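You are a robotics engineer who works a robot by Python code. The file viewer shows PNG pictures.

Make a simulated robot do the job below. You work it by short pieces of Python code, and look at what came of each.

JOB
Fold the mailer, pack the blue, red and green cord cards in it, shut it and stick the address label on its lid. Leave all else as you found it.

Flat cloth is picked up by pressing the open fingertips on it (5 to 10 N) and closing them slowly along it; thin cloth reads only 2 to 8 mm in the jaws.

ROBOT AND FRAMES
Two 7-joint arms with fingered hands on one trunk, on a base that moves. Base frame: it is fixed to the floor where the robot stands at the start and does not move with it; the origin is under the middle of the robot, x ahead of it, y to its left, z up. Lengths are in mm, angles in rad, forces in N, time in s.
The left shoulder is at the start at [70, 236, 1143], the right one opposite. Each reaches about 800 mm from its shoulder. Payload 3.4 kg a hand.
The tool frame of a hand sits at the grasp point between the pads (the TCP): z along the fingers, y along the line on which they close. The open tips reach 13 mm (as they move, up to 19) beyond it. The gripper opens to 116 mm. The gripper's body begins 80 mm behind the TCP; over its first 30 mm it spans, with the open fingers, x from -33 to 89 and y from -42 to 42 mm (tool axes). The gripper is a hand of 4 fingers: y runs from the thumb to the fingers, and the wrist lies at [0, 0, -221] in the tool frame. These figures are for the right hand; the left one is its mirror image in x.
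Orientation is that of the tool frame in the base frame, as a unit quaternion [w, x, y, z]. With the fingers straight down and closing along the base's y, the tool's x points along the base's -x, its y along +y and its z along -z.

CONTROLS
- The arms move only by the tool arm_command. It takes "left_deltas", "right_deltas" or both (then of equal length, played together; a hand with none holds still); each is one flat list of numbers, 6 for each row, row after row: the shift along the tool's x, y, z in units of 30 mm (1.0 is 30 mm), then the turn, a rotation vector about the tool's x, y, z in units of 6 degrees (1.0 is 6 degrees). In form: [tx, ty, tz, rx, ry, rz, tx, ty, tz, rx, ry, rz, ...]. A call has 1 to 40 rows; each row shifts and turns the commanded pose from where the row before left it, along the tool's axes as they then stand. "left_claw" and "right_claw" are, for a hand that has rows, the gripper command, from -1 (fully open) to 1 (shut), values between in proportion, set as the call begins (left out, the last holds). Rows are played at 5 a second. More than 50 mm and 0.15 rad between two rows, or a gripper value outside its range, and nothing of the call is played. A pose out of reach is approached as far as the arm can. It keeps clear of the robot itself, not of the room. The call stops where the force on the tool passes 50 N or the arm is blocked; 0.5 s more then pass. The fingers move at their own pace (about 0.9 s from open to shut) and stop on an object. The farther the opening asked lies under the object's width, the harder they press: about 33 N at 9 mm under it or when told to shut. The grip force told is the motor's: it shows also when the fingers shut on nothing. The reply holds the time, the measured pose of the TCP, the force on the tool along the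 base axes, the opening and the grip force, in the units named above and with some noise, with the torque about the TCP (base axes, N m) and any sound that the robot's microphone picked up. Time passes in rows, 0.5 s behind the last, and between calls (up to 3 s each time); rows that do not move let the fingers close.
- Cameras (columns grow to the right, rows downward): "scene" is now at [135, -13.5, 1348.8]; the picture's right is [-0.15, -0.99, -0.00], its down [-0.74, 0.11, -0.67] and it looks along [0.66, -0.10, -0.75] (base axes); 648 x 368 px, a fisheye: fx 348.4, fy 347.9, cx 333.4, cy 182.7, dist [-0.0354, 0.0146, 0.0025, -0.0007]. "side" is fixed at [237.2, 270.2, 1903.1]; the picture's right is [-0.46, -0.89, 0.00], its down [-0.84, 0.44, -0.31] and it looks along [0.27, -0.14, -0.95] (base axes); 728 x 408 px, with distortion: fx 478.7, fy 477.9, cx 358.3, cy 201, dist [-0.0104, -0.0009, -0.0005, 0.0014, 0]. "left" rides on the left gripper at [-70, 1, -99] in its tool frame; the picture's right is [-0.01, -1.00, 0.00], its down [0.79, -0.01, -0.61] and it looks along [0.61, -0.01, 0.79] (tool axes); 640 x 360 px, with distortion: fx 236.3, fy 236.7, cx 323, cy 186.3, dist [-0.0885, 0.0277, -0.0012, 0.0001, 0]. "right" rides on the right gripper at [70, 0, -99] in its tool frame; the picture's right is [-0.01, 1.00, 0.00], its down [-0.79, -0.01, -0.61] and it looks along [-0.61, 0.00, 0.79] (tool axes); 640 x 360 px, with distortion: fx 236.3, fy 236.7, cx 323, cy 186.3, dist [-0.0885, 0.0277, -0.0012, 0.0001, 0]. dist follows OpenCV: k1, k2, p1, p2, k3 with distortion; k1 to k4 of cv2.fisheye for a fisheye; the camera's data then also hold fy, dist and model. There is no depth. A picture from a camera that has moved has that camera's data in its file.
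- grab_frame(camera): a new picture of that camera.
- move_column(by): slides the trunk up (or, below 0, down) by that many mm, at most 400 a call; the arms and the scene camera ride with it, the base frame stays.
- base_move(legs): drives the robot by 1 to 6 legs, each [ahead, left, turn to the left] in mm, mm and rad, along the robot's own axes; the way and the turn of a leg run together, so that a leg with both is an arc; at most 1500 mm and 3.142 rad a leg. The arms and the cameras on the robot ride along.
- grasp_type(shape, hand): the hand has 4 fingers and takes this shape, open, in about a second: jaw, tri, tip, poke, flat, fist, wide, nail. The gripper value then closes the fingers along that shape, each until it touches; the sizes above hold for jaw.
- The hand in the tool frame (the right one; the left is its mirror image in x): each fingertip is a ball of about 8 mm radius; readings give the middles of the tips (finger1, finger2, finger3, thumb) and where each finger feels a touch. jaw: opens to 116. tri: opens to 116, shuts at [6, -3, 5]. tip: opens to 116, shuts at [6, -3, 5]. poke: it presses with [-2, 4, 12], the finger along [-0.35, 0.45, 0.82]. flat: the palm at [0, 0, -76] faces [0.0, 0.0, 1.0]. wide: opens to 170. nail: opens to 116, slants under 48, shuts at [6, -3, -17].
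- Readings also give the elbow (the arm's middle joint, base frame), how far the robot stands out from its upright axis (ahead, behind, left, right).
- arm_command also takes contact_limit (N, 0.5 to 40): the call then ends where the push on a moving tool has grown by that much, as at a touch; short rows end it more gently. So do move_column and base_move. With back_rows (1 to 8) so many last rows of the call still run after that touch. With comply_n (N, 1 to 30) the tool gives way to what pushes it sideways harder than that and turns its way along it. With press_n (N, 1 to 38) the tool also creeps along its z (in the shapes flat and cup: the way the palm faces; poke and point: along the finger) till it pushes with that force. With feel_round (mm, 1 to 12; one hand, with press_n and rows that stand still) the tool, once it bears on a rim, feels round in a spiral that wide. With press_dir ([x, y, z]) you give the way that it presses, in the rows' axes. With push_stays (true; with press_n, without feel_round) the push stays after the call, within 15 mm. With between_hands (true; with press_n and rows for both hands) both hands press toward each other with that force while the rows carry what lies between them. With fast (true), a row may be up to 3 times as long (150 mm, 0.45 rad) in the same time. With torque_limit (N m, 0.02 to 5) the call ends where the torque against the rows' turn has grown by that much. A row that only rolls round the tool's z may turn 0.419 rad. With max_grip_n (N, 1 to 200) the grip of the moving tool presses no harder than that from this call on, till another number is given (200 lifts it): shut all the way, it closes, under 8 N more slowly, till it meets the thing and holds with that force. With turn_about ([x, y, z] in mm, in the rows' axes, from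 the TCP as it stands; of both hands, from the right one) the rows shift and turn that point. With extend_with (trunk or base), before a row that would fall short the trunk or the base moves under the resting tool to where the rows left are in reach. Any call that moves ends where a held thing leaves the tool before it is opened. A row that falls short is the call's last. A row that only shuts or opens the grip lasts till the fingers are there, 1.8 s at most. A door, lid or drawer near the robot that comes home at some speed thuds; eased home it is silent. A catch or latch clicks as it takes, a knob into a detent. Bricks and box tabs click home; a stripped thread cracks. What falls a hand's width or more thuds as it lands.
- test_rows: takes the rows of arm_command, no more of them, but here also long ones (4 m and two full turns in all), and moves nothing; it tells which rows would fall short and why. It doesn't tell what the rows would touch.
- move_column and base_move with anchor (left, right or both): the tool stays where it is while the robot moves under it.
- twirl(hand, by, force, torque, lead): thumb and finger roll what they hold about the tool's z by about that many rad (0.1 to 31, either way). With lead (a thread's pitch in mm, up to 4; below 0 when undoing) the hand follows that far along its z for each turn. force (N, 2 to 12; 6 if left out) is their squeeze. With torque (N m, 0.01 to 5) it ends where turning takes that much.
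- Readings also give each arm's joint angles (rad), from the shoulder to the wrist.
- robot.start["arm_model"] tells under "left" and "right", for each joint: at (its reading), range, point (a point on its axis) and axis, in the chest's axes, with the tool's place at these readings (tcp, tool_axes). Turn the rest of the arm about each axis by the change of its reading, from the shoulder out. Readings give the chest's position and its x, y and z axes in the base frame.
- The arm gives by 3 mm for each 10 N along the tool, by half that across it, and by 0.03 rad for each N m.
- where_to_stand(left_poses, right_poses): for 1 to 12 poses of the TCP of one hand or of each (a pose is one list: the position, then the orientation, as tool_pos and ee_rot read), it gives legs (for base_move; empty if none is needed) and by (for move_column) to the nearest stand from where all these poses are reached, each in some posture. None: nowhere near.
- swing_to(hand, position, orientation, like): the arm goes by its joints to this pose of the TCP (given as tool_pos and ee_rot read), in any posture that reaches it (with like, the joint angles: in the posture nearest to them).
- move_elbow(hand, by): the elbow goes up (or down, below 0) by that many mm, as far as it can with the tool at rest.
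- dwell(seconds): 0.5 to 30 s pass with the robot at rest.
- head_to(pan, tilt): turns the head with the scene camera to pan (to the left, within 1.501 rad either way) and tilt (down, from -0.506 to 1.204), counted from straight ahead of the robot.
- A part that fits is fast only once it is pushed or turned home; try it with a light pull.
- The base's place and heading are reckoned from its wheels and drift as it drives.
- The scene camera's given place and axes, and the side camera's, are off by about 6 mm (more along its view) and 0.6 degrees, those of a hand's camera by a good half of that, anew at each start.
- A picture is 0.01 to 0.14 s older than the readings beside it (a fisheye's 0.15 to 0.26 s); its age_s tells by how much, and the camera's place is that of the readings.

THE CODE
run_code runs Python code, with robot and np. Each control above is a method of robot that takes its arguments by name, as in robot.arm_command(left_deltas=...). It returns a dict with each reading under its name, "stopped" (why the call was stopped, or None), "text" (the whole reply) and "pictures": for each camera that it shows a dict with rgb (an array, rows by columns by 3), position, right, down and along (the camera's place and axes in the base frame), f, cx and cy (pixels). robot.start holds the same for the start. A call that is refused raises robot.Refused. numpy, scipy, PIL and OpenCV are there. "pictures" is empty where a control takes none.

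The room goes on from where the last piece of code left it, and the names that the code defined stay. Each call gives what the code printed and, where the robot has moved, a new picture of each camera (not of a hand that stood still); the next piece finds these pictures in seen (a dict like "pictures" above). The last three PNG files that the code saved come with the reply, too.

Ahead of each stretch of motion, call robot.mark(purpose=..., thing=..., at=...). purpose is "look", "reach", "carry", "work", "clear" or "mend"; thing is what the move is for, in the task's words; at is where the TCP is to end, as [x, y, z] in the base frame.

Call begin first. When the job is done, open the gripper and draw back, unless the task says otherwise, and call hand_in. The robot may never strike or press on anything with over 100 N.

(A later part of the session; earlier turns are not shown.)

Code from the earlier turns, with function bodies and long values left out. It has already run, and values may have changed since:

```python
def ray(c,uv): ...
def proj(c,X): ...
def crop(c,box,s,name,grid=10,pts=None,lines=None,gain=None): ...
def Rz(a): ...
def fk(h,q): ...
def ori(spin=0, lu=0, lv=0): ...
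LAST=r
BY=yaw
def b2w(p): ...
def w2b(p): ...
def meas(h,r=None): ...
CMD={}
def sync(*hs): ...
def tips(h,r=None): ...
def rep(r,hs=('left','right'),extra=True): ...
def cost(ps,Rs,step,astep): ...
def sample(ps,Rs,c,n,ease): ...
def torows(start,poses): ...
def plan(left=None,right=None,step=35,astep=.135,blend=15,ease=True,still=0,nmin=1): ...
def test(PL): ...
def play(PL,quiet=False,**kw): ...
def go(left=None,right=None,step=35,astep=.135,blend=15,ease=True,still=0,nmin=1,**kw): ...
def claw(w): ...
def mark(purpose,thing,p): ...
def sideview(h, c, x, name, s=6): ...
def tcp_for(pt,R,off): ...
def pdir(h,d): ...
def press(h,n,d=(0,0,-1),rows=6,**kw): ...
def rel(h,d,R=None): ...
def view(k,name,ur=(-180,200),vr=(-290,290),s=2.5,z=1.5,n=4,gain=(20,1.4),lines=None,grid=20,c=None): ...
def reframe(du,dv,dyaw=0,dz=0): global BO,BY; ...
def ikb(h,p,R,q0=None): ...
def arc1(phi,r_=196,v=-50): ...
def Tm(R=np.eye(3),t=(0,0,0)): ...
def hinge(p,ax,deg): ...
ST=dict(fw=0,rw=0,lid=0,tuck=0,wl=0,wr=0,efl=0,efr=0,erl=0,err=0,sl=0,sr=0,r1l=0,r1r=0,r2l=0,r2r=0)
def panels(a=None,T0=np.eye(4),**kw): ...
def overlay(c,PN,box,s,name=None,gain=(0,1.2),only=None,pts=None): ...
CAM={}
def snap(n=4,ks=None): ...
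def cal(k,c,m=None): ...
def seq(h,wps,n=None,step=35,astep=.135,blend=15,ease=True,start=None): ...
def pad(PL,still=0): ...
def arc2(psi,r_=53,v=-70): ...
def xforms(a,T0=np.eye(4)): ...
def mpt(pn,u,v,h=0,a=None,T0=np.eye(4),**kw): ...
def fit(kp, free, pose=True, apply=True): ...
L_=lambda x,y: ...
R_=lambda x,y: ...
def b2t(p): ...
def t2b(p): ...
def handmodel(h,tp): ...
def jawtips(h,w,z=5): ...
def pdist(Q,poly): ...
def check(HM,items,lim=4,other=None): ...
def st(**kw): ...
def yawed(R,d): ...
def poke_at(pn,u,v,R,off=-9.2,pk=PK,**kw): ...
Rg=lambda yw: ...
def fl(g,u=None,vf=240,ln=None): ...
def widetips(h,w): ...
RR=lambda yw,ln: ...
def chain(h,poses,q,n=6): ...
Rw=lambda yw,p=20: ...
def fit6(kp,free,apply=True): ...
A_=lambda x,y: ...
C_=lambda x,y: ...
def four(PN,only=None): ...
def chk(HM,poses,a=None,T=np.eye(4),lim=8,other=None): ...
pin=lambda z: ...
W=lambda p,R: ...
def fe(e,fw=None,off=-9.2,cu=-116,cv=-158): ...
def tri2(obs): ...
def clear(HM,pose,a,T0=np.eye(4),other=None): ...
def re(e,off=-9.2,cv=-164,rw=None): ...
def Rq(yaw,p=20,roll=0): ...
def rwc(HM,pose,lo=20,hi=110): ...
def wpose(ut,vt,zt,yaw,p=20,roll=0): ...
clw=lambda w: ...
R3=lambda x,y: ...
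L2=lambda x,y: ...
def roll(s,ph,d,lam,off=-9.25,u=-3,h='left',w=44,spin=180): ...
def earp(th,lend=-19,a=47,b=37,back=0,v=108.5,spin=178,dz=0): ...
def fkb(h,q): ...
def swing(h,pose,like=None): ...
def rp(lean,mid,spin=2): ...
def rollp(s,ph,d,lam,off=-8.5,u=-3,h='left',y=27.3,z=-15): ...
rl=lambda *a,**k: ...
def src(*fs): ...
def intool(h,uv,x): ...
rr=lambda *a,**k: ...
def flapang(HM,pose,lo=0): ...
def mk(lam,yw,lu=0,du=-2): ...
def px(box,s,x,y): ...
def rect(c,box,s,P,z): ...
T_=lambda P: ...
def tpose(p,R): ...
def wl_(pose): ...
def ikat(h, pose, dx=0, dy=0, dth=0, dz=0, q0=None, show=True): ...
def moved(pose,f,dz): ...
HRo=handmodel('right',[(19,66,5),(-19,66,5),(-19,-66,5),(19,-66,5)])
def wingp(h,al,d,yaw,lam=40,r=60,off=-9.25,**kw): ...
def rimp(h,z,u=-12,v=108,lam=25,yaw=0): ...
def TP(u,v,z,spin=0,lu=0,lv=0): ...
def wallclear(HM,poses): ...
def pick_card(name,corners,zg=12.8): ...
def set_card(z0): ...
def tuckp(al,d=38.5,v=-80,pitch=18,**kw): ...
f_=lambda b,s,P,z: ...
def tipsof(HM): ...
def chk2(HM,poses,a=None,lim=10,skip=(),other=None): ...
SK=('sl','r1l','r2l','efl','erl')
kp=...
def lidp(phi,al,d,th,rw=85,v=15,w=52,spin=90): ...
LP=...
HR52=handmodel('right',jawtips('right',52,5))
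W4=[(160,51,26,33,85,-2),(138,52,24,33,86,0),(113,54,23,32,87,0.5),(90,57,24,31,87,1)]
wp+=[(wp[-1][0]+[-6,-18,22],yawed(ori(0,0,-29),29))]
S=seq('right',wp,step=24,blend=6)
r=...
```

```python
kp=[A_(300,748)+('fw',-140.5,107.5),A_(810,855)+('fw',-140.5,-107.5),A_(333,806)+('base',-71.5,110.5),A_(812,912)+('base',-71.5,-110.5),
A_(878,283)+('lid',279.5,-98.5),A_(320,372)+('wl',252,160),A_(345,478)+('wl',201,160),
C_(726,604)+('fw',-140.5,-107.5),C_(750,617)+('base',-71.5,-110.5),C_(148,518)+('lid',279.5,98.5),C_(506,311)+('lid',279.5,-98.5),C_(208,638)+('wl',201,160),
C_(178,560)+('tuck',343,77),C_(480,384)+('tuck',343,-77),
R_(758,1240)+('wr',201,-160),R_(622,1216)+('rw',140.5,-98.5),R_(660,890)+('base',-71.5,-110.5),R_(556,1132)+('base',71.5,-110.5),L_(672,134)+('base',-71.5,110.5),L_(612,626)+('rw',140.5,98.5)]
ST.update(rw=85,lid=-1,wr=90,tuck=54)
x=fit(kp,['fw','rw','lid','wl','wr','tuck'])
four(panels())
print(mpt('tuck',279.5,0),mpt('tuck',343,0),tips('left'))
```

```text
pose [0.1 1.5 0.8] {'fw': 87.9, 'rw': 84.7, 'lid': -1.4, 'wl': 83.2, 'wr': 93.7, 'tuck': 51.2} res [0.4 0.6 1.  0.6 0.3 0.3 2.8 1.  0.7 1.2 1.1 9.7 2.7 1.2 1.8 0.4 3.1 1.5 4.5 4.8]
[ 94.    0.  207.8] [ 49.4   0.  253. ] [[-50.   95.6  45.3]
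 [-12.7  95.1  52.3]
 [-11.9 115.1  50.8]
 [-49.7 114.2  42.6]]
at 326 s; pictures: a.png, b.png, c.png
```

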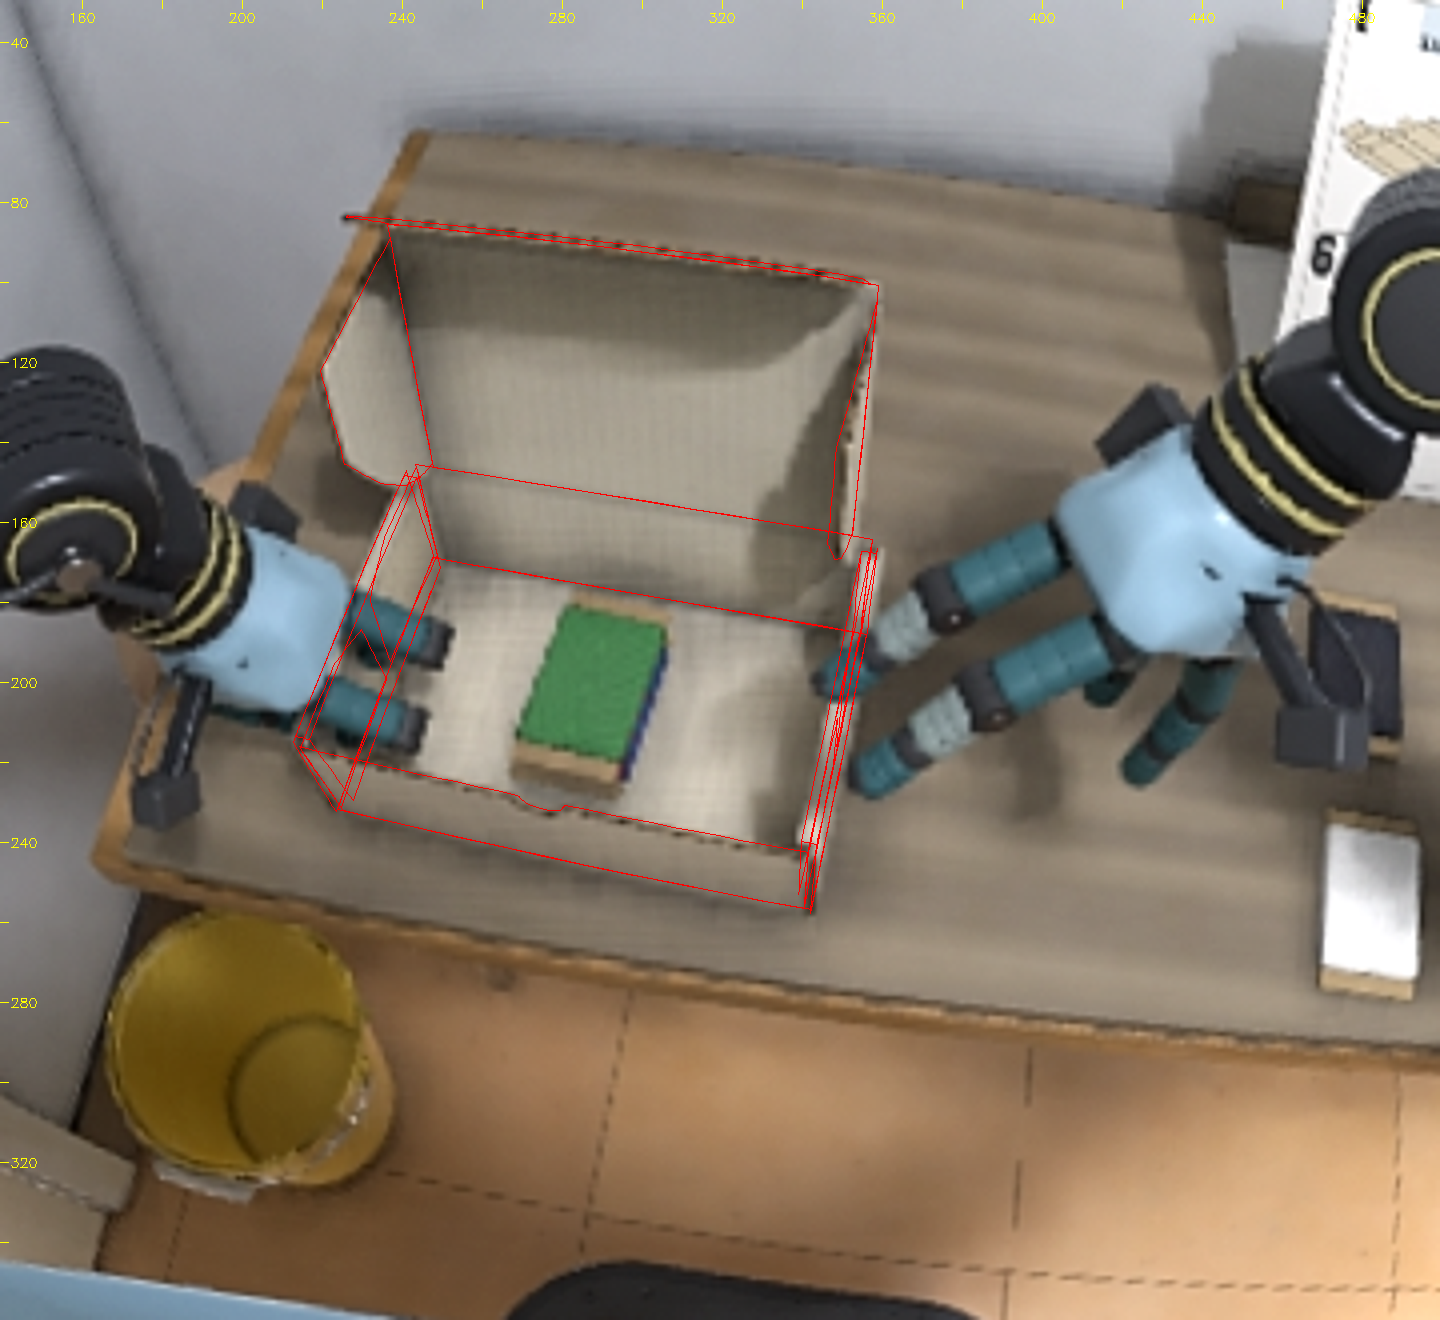

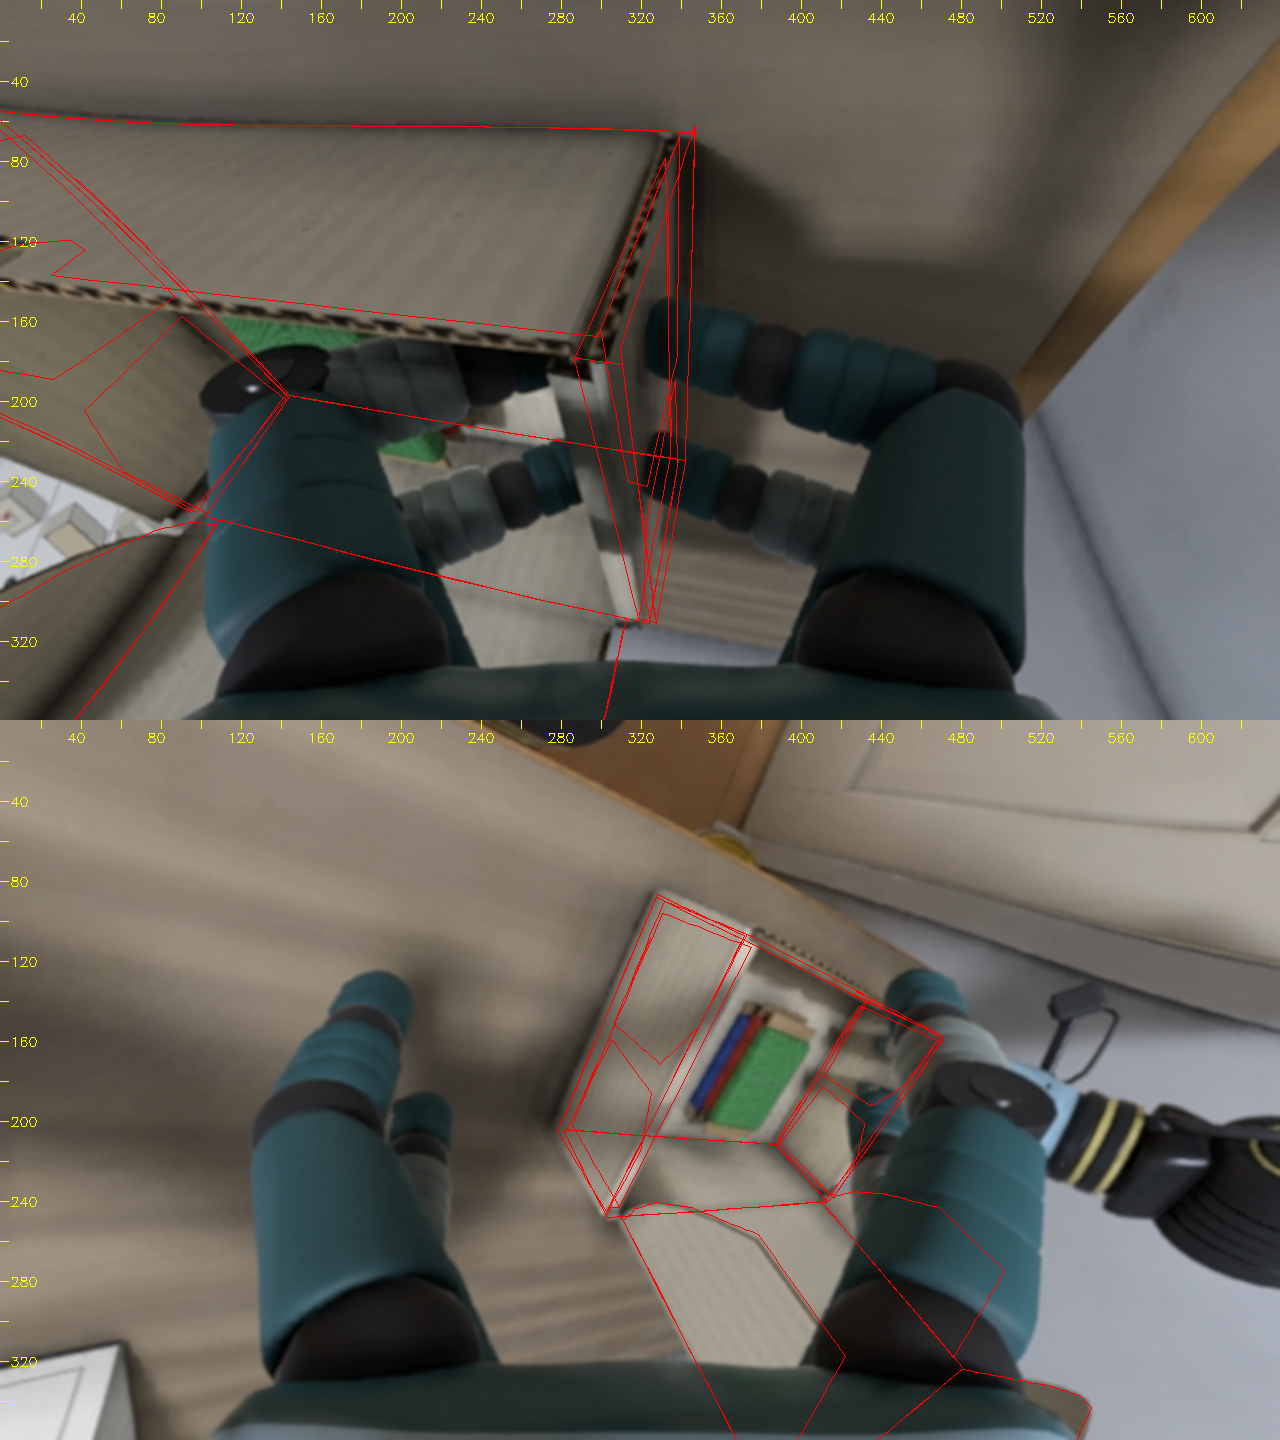

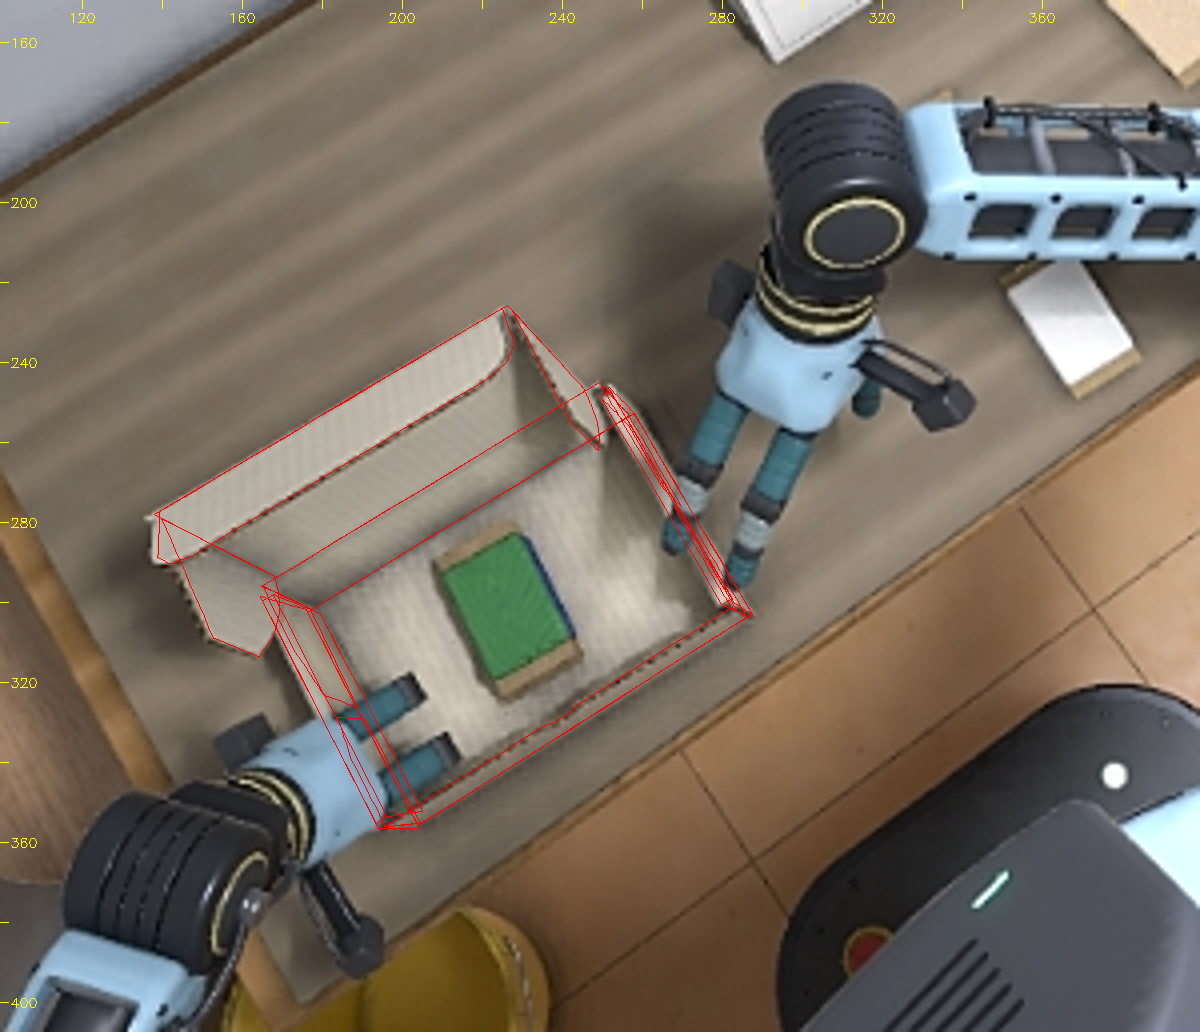

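```python
ST.update(wr=92,wl=84)
def rimq(z,u=-20,v=108,lam=26,w=64):
    R=ori(180,0,lam); return (tcp_for((u,v,z),R,(0,w/2+8,5)),R)
HL64=handmodel('left',jawtips('left',64,5))
hold=rimq(85); print(hold[0]); ikb('left',*hold)
for phi in (80,65,50,40,30,15,0):
    print(phi,end=':'); chk2(HL64,[rimq(80.5,v=110)],a=st(rw=84,lid=96-phi,tuck=100,wl=86.5),lim=7,skip=SK+('fw',))
pL,RLc=CMD['left']; print(pL, meas('left')[0])
first=[(pL+[0,0,3.5],RLc),(pL+[0,0,5],RLc)]
wl=[(pL+[-3,2,34],ori(180,-9,15)),((-30,112,80),ori(180,-4,22)),(hold[0]+[0,-4,5],hold[1]),hold]
D=seq('left',wl,n=40,blend=8,start=first[-1]); chk2(HL64,D,lim=12)
LP=[(96.7,51,53,10,84.7),(90,68,51,10,85),(79,84,49,11,84.5),(63,94,46.5,13,84),(47,99,44,17,83),(34,102,42,21,82.5),(22,102,40.5,26,82)]
g0=lidp(*LP[0])[0]; pre=(g0[0]+[2,0,7],g0[1])
wr=[((-32,-140,215),yawed(ori(0,0,-20),52)),((10,-70,292),ori(76,-7,-7)),((72,0,294),ori(88,-10,-1)),pre]
SR=seq('right',wr,step=38,blend=22); D=seq('right',wr,n=50,blend=22); chk2(HR52,D,lim=30); chk2(HRo,D[:20],lim=30)
SL=first+seq('left',wl,n=len(SR)-3,blend=8,start=first[-1])
PL=pad({'left':SL,'right':SR}); r=test(PL)
```

```text
[-20.  146.1  72. ]
left [-20. 146.  72.] [0.88, 1.39, -1.16, 1.93, -1.35, 1.17, 1.93] err 0.0 0.0 elbow [-294.1  357.5  340. ] margin 0.59
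80:  f1p-wl 5@0; f1m-wl 5@0
65:  f1m-wl 0@0; f1t-wl 1@0; f1p-wl 5@0
50:  f1t-wl -1@0; f1m-wl 1@0; f0m-wl 2@0; f0p-wl 5@0; f1p-wl 6@0
40:  f0t-wl -1@0; f1t-wl -0@0; f0m-wl 1@0; f1m-wl 2@0; f0p-wl 7@0
30:  f0t-wl -1@0; f1t-wl 0@0; f0m-wl 2@0; f1m-wl 3@0; f1m-lid 6@0
15:  f0t-wl 1@0; f1t-wl 2@0; f1t-lid 3@0; f0m-wl 4@0; f0m-lid 4@0; f1m-wl 6@0; f1m-lid 6@0; f0t-lid 6@0
0:  f0t-wl 7@0; f1t-wl 7@0; f0t-lid 7@0; f1t-lid 7@0
[-28.1 101.8  29.2] [-27.1 102.6  29. ]
  f0t-r1l 5@39; f1t-r1l 5@39; f0t-sl 6@39; f1t-sl 6@39; f0t-r2l 6@39; f1t-r2l 6@39; f0m-fw 6@0; f0p-fw 7@0; f0t-efl 8@39; f3t-table 11@0; f0t-fw 12@8
  f0t-tuck 6@47; f1t-tuck 6@47; f2t-tuck 10@28; f1m-tuck 12@49; f0m-tuck 12@49; f2m-tuck 17@25; f3t-tuck 25@34
  
13 rows; every row is in reach
left fingertips at the last pose, as now bent (base frame): [[436.0, 625.0, 849.0], [474.0, 629.0, 848.0], [472.0, 647.0, 842.0], [434.0, 643.0, 842.0]]
right fingertips at the last pose, as now bent (base frame): [[521.0, 483.0, 1017.0], [518.0, 521.0, 1018.0], [647.0, 532.0, 1041.0], [650.0, 495.0, 1042.0]]
at 326 s; pictures: scene, side
```

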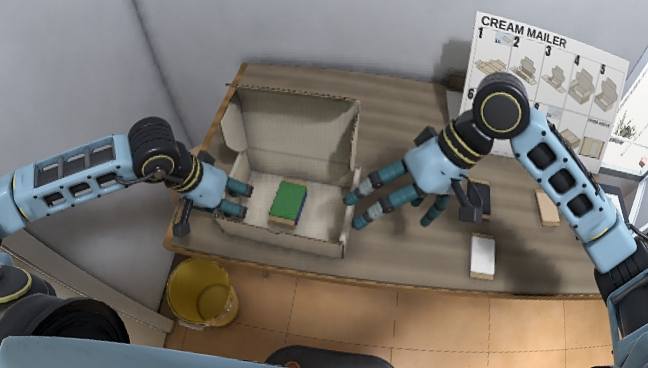

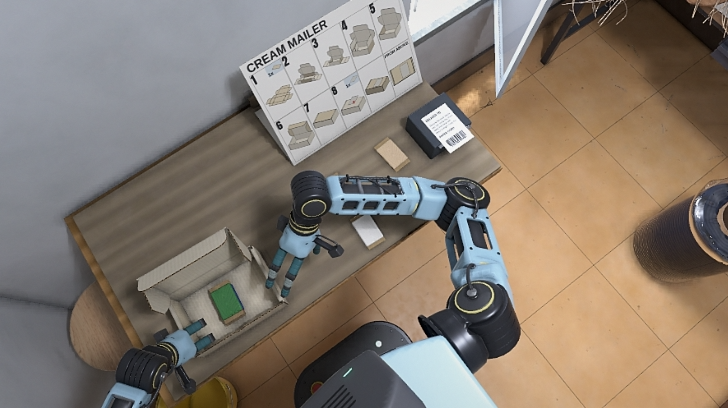

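```python
HL84=handmodel('left',jawtips('left',84,5)); HL84n=handmodel('left',jawtips('left',82,-4))
hold=rimq(84.5,v=106,lam=27,w=84)
first=[(pL+[0,0,4],RLc),(pL+[0,0,7],RLc)]
wl=[(pL+[-3,3,34],ori(180,-9,15)),((-31,116,77),ori(180,-4,22)),(hold[0]+[-1,-6,5],hold[1]),hold]
D=seq('left',wl,n=40,blend=8,start=first[-1]); chk2(HL84,D,lim=12); chk2(HL84n,D,lim=12)
wr=[((-34,-140,218),yawed(ori(0,0,-20),52)),((6,-72,298),ori(76,-7,-7)),((74,0,297),ori(88,-10,-1)),pre]
SR=seq('right',wr,step=38,blend=20); D=seq('right',wr,n=50,blend=20); chk2(HR52,D,lim=30)
SL=first+seq('left',wl,n=len(SR)-3,blend=8,start=first[-1])
PL=pad({'left':SL,'right':SR}); r=test(PL)
if 'every row' in r['text']:
    mark('reach',"mailer: the lid's tuck, to shut the lid",g0[0])
    r=play(PL,left_claw=claw(84),right_claw=claw(52)); print(tips('left'),np.array(LAST['left_fingertips']),tips('right'),np.array(LAST['right_fingertips']))
    snap(3); four(panels())
```

```text
f0t-r1l 5@39; f1t-r1l 5@39; f0t-r2l 5@39; f1t-r2l 5@39; f0t-sl 6@39; f1t-sl 6@39; f0m-fw 7@0; f0t-efl 8@39; f0p-fw 10@0; f3t-table 11@0; f0t-fw 11@7
  f0m-fw 7@0; f0t-fw 10@4
  f0t-tuck 7@48; f1t-tuck 7@49; f0m-tuck 12@49; f1m-tuck 12@49; f2t-tuck 16@27; f2m-tuck 22@24
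13 rows; every row is in reach
left fingertips at the last pose, as now bent (base frame): [[435.0, 632.0, 843.0], [473.0, 636.0, 843.0], [471.0, 653.0, 836.0], [433.0, 650.0, 836.0]]
right fingertips at the last pose, as now bent (base frame): [[521.0, 483.0, 1018.0], [518.0, 521.0, 1018.0], [647.0, 532.0, 1041.0], [651.0, 495.0, 1042.0]]
t 330.2 stopped: None
  left p [-21.1 153.6  58.1] cmd-p [ 1.1 -0.8  8.2] ang 0.6 F [-0.1 -1.6  2.6] w 84.1 g 0.1 q [0.69, 1.39, -1.0, 1.91, -1.34, 1.15, 1.87]
  right p [101.7  14.3 267.8] cmd-p [-3.4  0.7  2.2] ang 0.4 F [ 0.1 -0.8 -0.1] w 52.1 g 0.1 q [1.74, -0.35, -1.38, 0.75, 1.41, -1.7, -2.0]
   | left_touch: [[-19.0, 46.2, 10.7], [19.5, 48.0, 11.5], -, -]
   | left joints allow a turn about the tool's z of: [4.887, -1.047]
   | right joints allow a turn about the tool's z of: [5.061, -0.873]
[[-40.  106.4  77.6]
 [ -1.9 106.8  77.4]
 [ -2.6 195.8  29.9]
 [-40.1 195.2  30.4]] [[-19.1  50.8   4.5]
 [ 19.   50.5   4.6]
 [ 18.7 -50.4   5.5]
 [-18.8 -49.8   5.3]] [[ 68.9  -4.7 258.1]
 [ 69.1  33.4 257.8]
 [135.   33.  269.9]
 [135.4  -5.2 269.9]] [[ 19.   34.    3.8]
 [-19.1  33.9   3.9]
 [-18.7 -33.1   3.8]
 [ 19.5 -33.6   4. ]]
at 330 s; pictures: scene, right, left, side, a.png, b.png, c.png
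```

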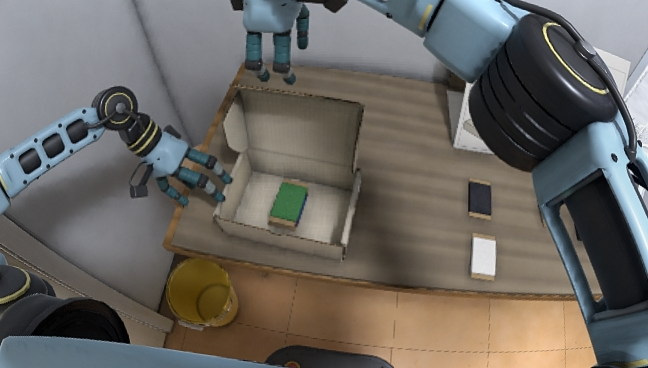

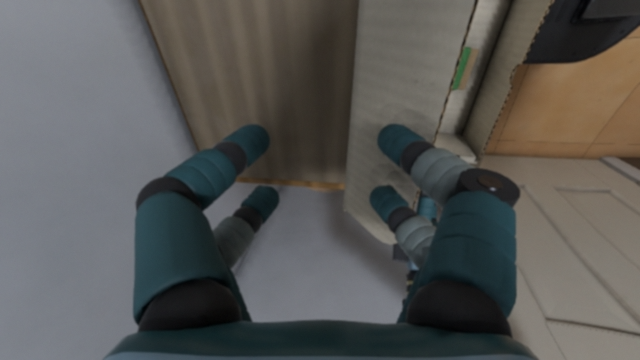

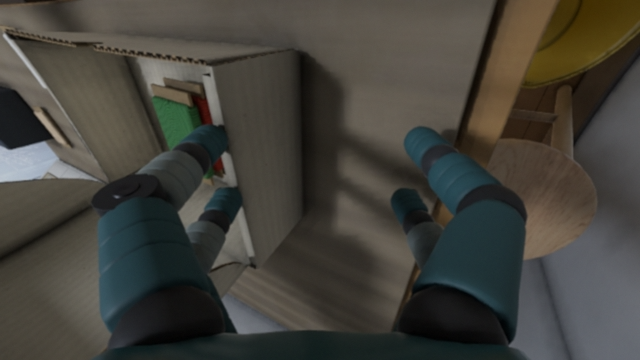

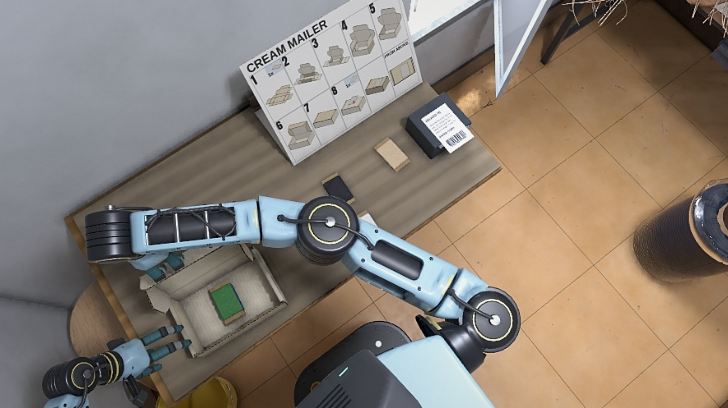

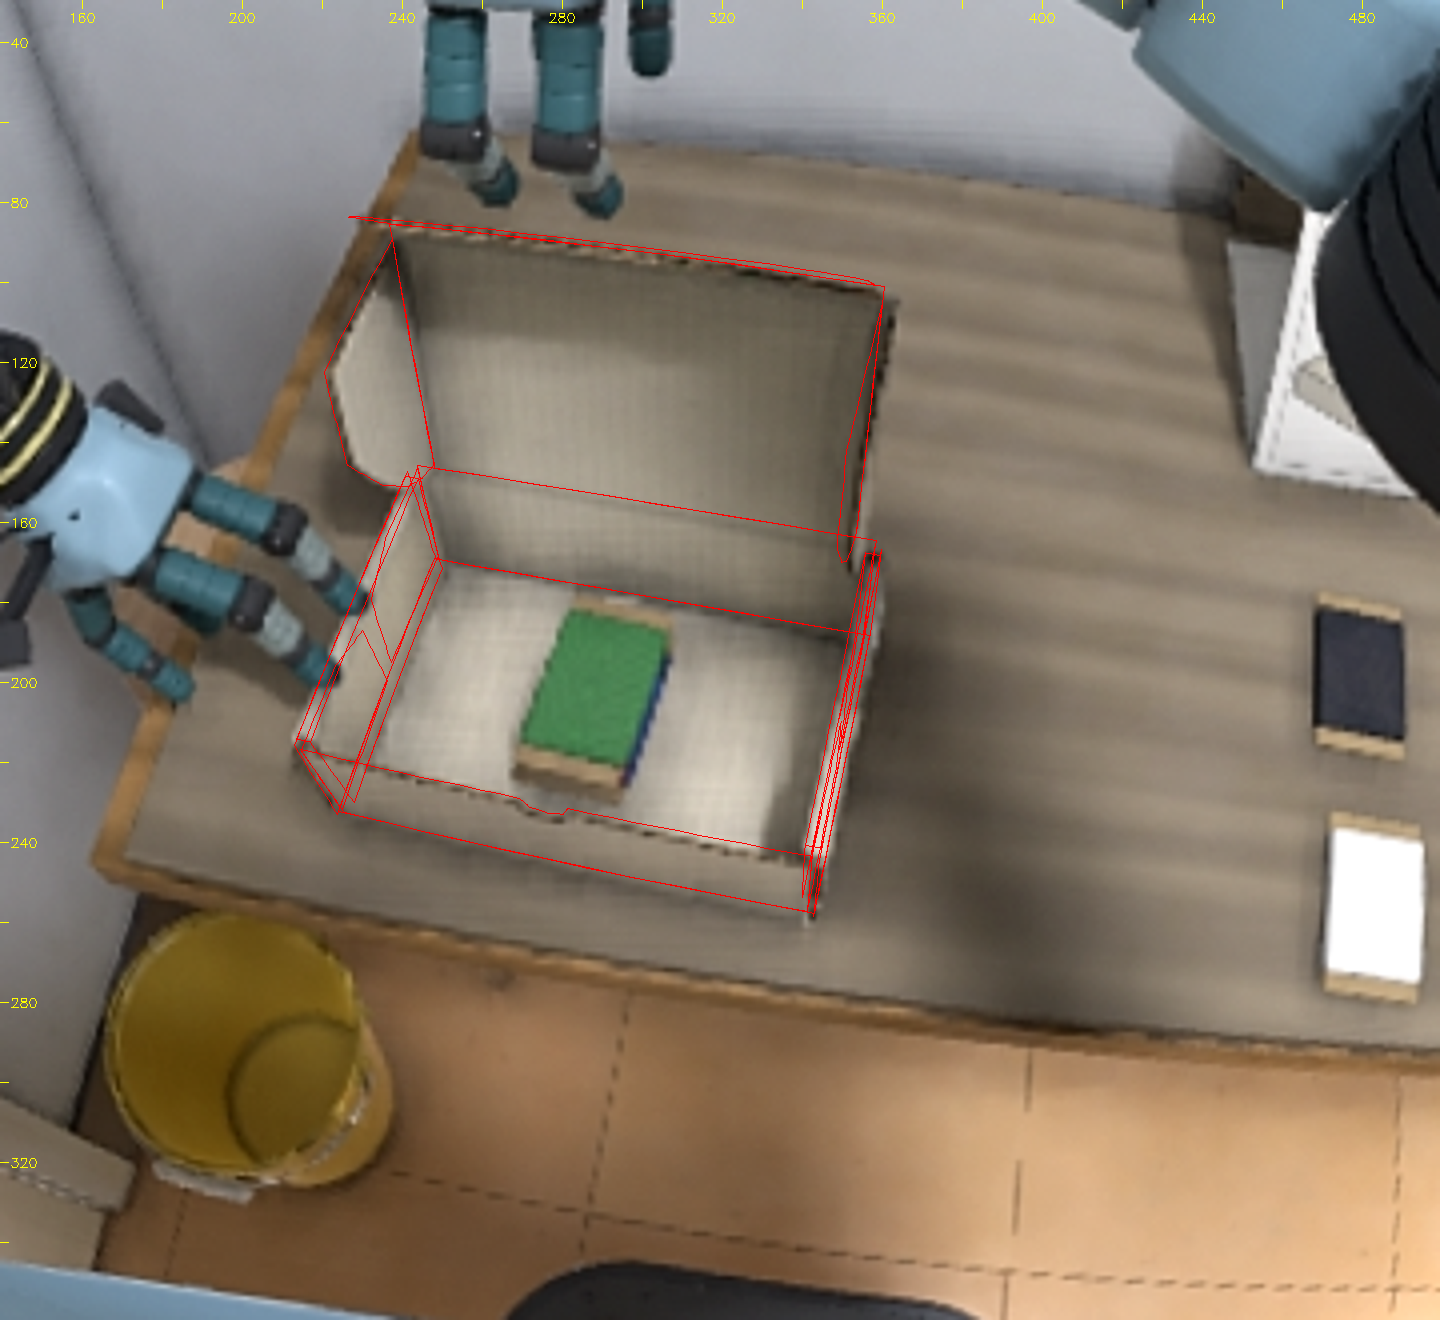

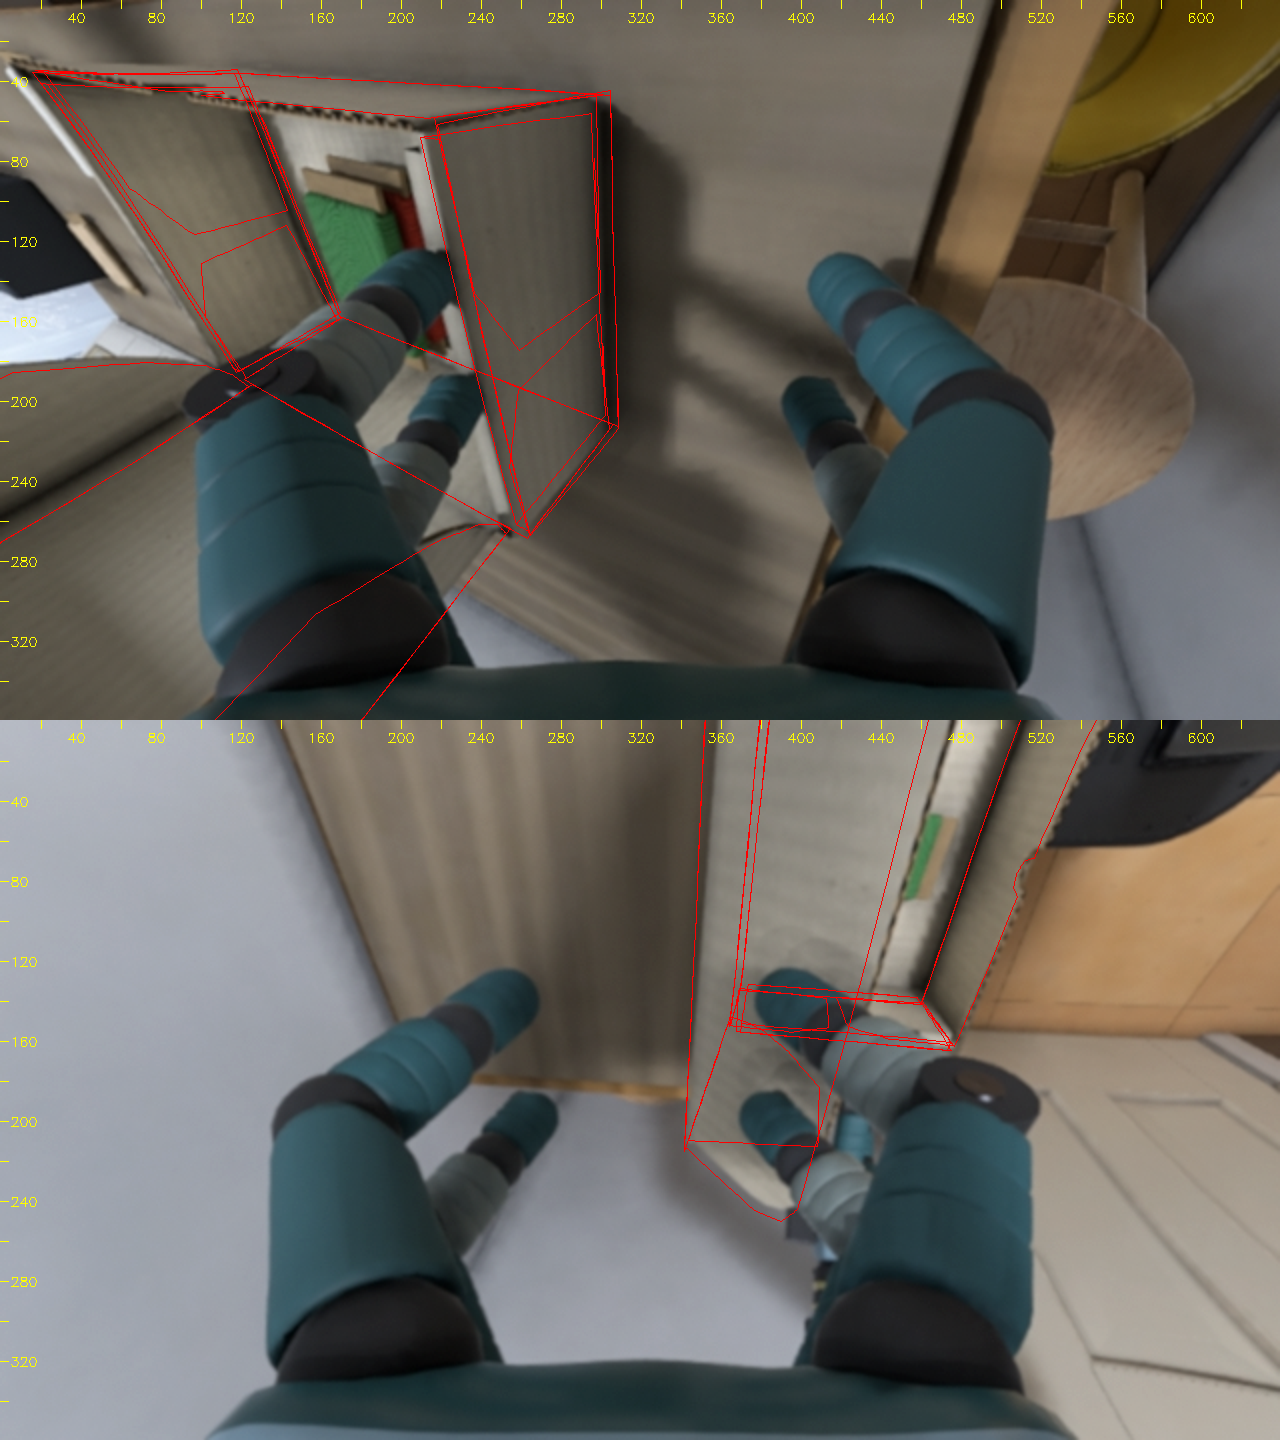

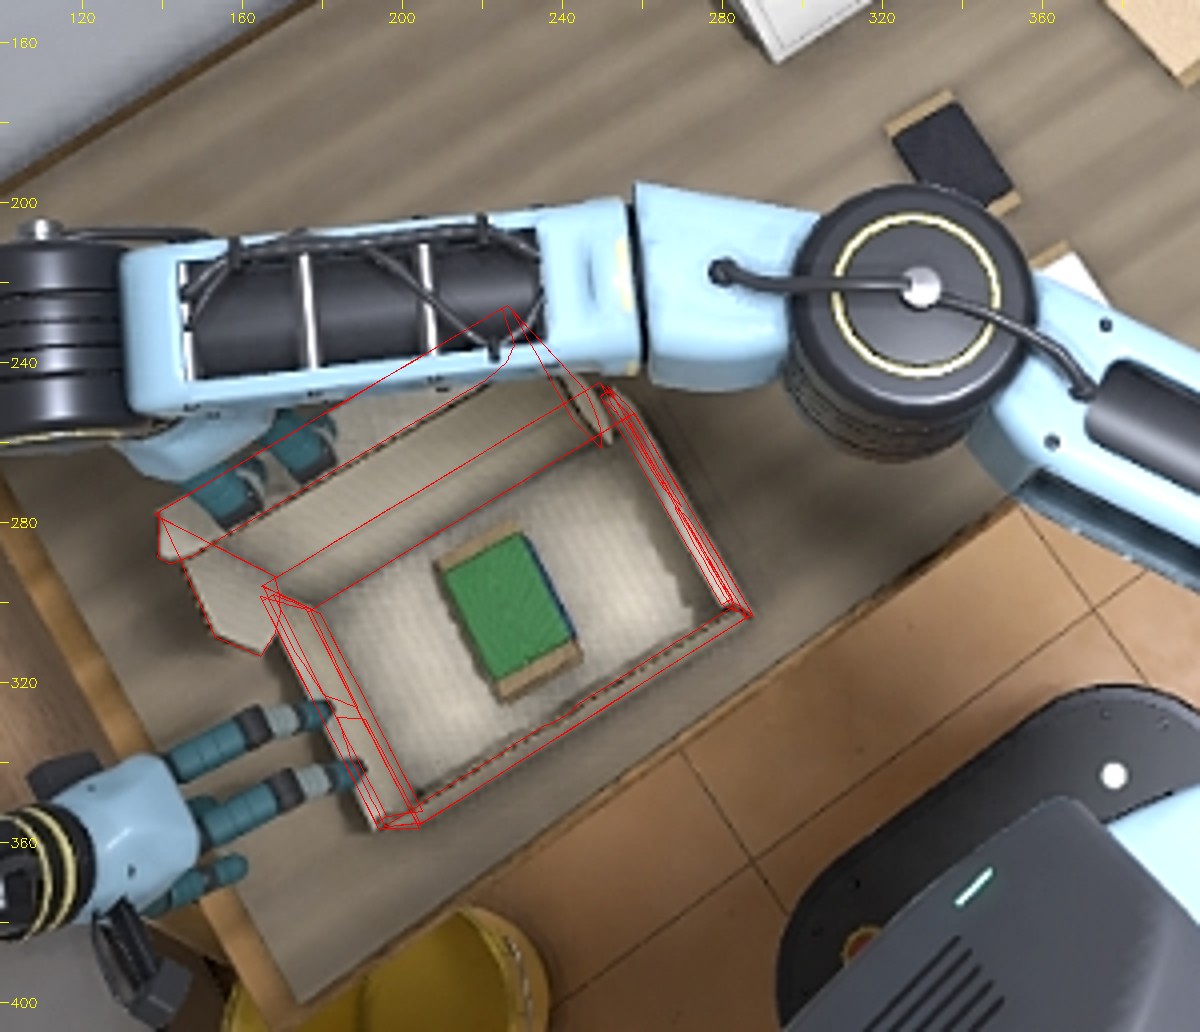

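```python
sync('left')
crop(CAM['left'],(170,50,290,290),6,'a.png',gain=(0,1.5))
kp=[R_(872,990)+('tuck',343,0)]
c=CAM['right']
def onplane(c,uv,P0,n):
    o=w2b(c['position']); d=Rz(BY).T@ray(c,uv).ravel(); return o+d*((np.array(P0)-o)@n)/(d@n)
for uv in [(946,730),(900,895),(872,985)]:
    print('edge',[onplane(c,R_(*uv)[1],(0,0,z),np.array([0,0,1.])) for z in(248,253)])
for uv in [(716,730),(700,1000),(688,1135)]:
    print('crease',[onplane(c,R_(*uv)[1],(0,0,z),np.array([0,0,1.])) for z in(208,)])
```

```text
edge [array([ 44.1, -58.5, 248. ]), array([ 45.7, -58.4, 253. ])]
edge [array([ 44.2, -27.7, 248. ]), array([ 45.8, -28.8, 253. ])]
edge [array([ 44.9,  -5.5, 248. ]), array([ 46.5,  -7.5, 253. ])]
crease [array([ 90.7, -59.3, 208. ])]
crease [array([ 90.9,  21.9, 208. ])]
crease [array([ 92.5,  88.3, 208. ])]
at 330 s; pictures: a.png
```

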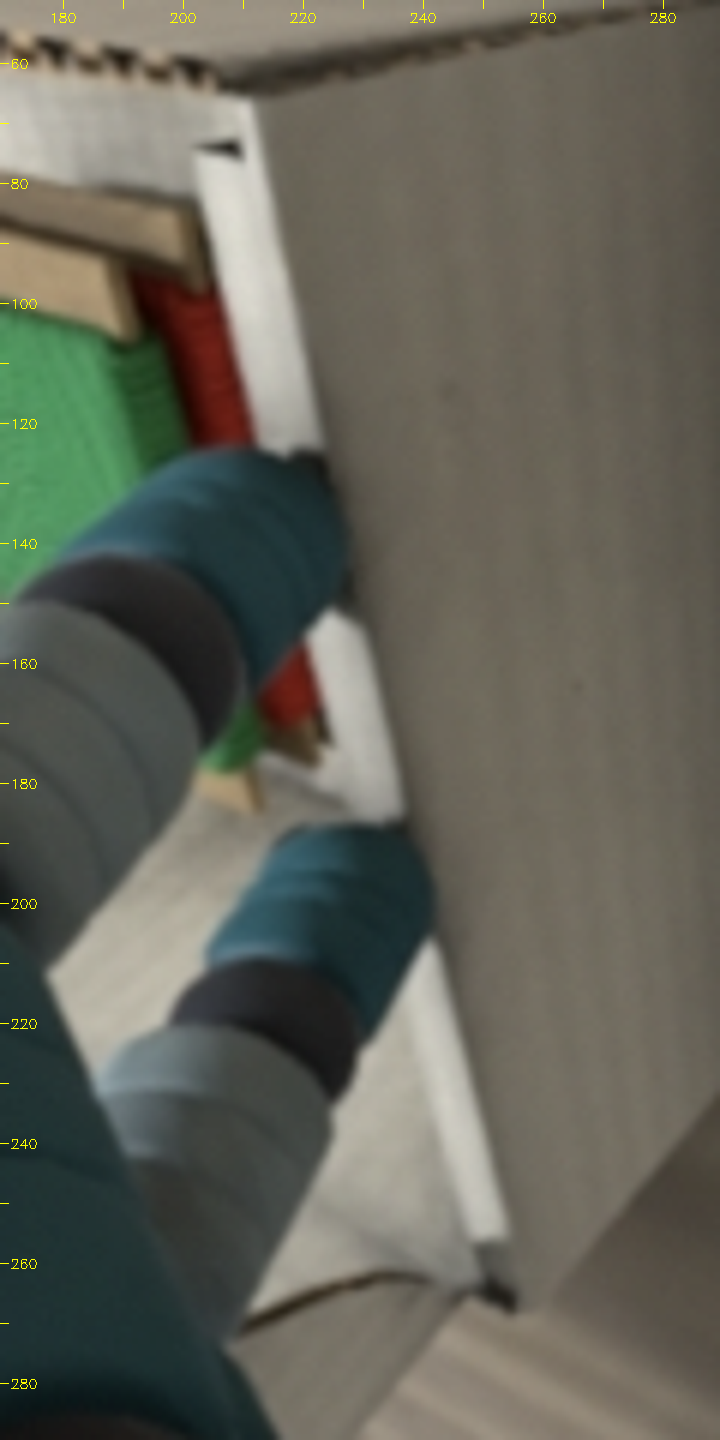

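```python
c=CAM['left']; P=lambda x,y:(170+x/6-.5,50+y/6-.5)
for nm,L in (('inner',[(197,160),(255,440),(310,650),(345,810),(412,1010),(470,1238)]),('outer',[(262,150),(325,440),(365,640),(405,810),(440,950),(510,1238)])):
    print(nm,[np.round(onplane(c,P(*p),(0,0,70),np.array([0,0,1.]))[:2],1).tolist() for p in L])
print(tips('left')); print([np.round((proj(c,b2w(t))[0]-[169.5,49.5])*6) for t in tips('left')[:2]], w2b(c['position']))
```

```text
inner [[-65.9, 97.3], [-42.8, 95.6], [-21.9, 95.4], [-2.4, 94.0], [25.7, 95.6], [70.0, 93.7]]
outer [[-67.3, 105.0], [-44.6, 104.6], [-25.2, 103.6], [-5.8, 103.3], [13.0, 103.2], [64.6, 101.8]]
[[-40.  106.4  77.6]
 [ -1.9 106.8  77.4]
 [ -2.6 195.8  29.9]
 [-40.1 195.2  30.4]]
[array([282., 531.]), array([386., 893.])] [-90.3 198.7 145.5]
at 330 s; pictures: none, as the robot has not moved
```

```python
mark('work','mailer: hold it down by its left rim',CMD['left'][0]+[0,0,-4])
r=press('left',18,rows=4,push_stays=True); print(tips('left'),np.array(LAST['left_fingertips']))
LP=[(95.5,53,54,10,85),(89,68,52,10,85),(79,83,50,11,84.5),(66,92,47.5,13,84),(54,97,45.5,15,83.5)]
S=seq('right',[lidp(*a)[0] for a in LP],step=17,blend=4); r=test({'right':S})
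if 'every row' in r['text']:
    mark('work','mailer: shut its lid, the tuck and wings inside',lidp(22,102,40.5,26,82)[0][0])
    r=play({'right':S}); rep(r,('left',),False); print(tips('right'),tips('left'))
    snap(3); four(panels(lidp(*LP[-1])[1]))
```

```text
t 331.6 stopped: None
  left p [-20.4 153.8  54. ] cmd-p [-0.7 -0.2  4.1] ang 0.8 F [-1.   1.  14.9] w 84.0 g 0.2 q [0.68, 1.39, -1.01, 1.89, -1.32, 1.14, 1.84]
   | left_mean force: [-1.04, 0.19, 10.13]
   | left_still pressing with: 18
   | left_touch: [[-18.6, 49.5, 9.1], [19.0, 51.1, 9.1], -, -]
   | right_mean force: [0.26, 0.03, 0.0]
   | left joints allow a turn about the tool's z of: [4.887, -1.047]
[[-38.8 105.8  76. ]
 [ -1.7 104.6  75.7]
 [ -1.9 195.6  25.2]
 [-39.4 195.   25.7]] [[-18.6  52.6   3.5]
 [ 18.5  53.7   4.4]
 [ 18.7 -50.4   5.5]
 [-18.8 -49.8   5.3]]
11 rows; every row is in reach
right fingertips at the last pose, as now bent (base frame): [[446.0, 476.0, 922.0], [442.0, 514.0, 922.0], [508.0, 520.0, 940.0], [511.0, 482.0, 940.0]]
t 334.5 stopped: None
  right p [-13.3  13.8 173.1] cmd-p [ 2.9  1.2 -1.7] ang 0.4 F [0.3 0.5 2.3] w 52.2 g 0.0 q [1.56, -0.18, -1.54, 1.46, 1.3, -1.63, -1.46]
   | left_still pressing with: 18
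   | left_touch: [[-19.3, 48.0, 10.5], [19.3, 48.3, 9.8], -, -]
   | right_touch: [[19.0, 31.5, 11.3], [-19.3, 30.5, 10.6], -, -]
   | right joints allow a turn about the tool's z of: [4.712, -1.571]
t 334.5 stopped: None
  left p [-19.8 153.   55.7] cmd-p [-0.6  0.9 -1.7] ang 0.6 F [-0.  -2.4 18.9] w 83.2 g 0.1 q [0.68, 1.39, -1.0, 1.88, -1.31, 1.14, 1.84]
[[-45.4  -5.6 159.5]
 [-45.2  33.1 159.2]
 [ 19.7  32.4 177.8]
 [ 20.2  -5.8 177.7]] [[-38.4 107.1  75.3]
 [ -0.3 107.4  74.8]
 [ -1.2 194.5  26.5]
 [-38.7 193.8  26.9]]
at 335 s; pictures: scene, right, side, a.png, b.png, c.png
```

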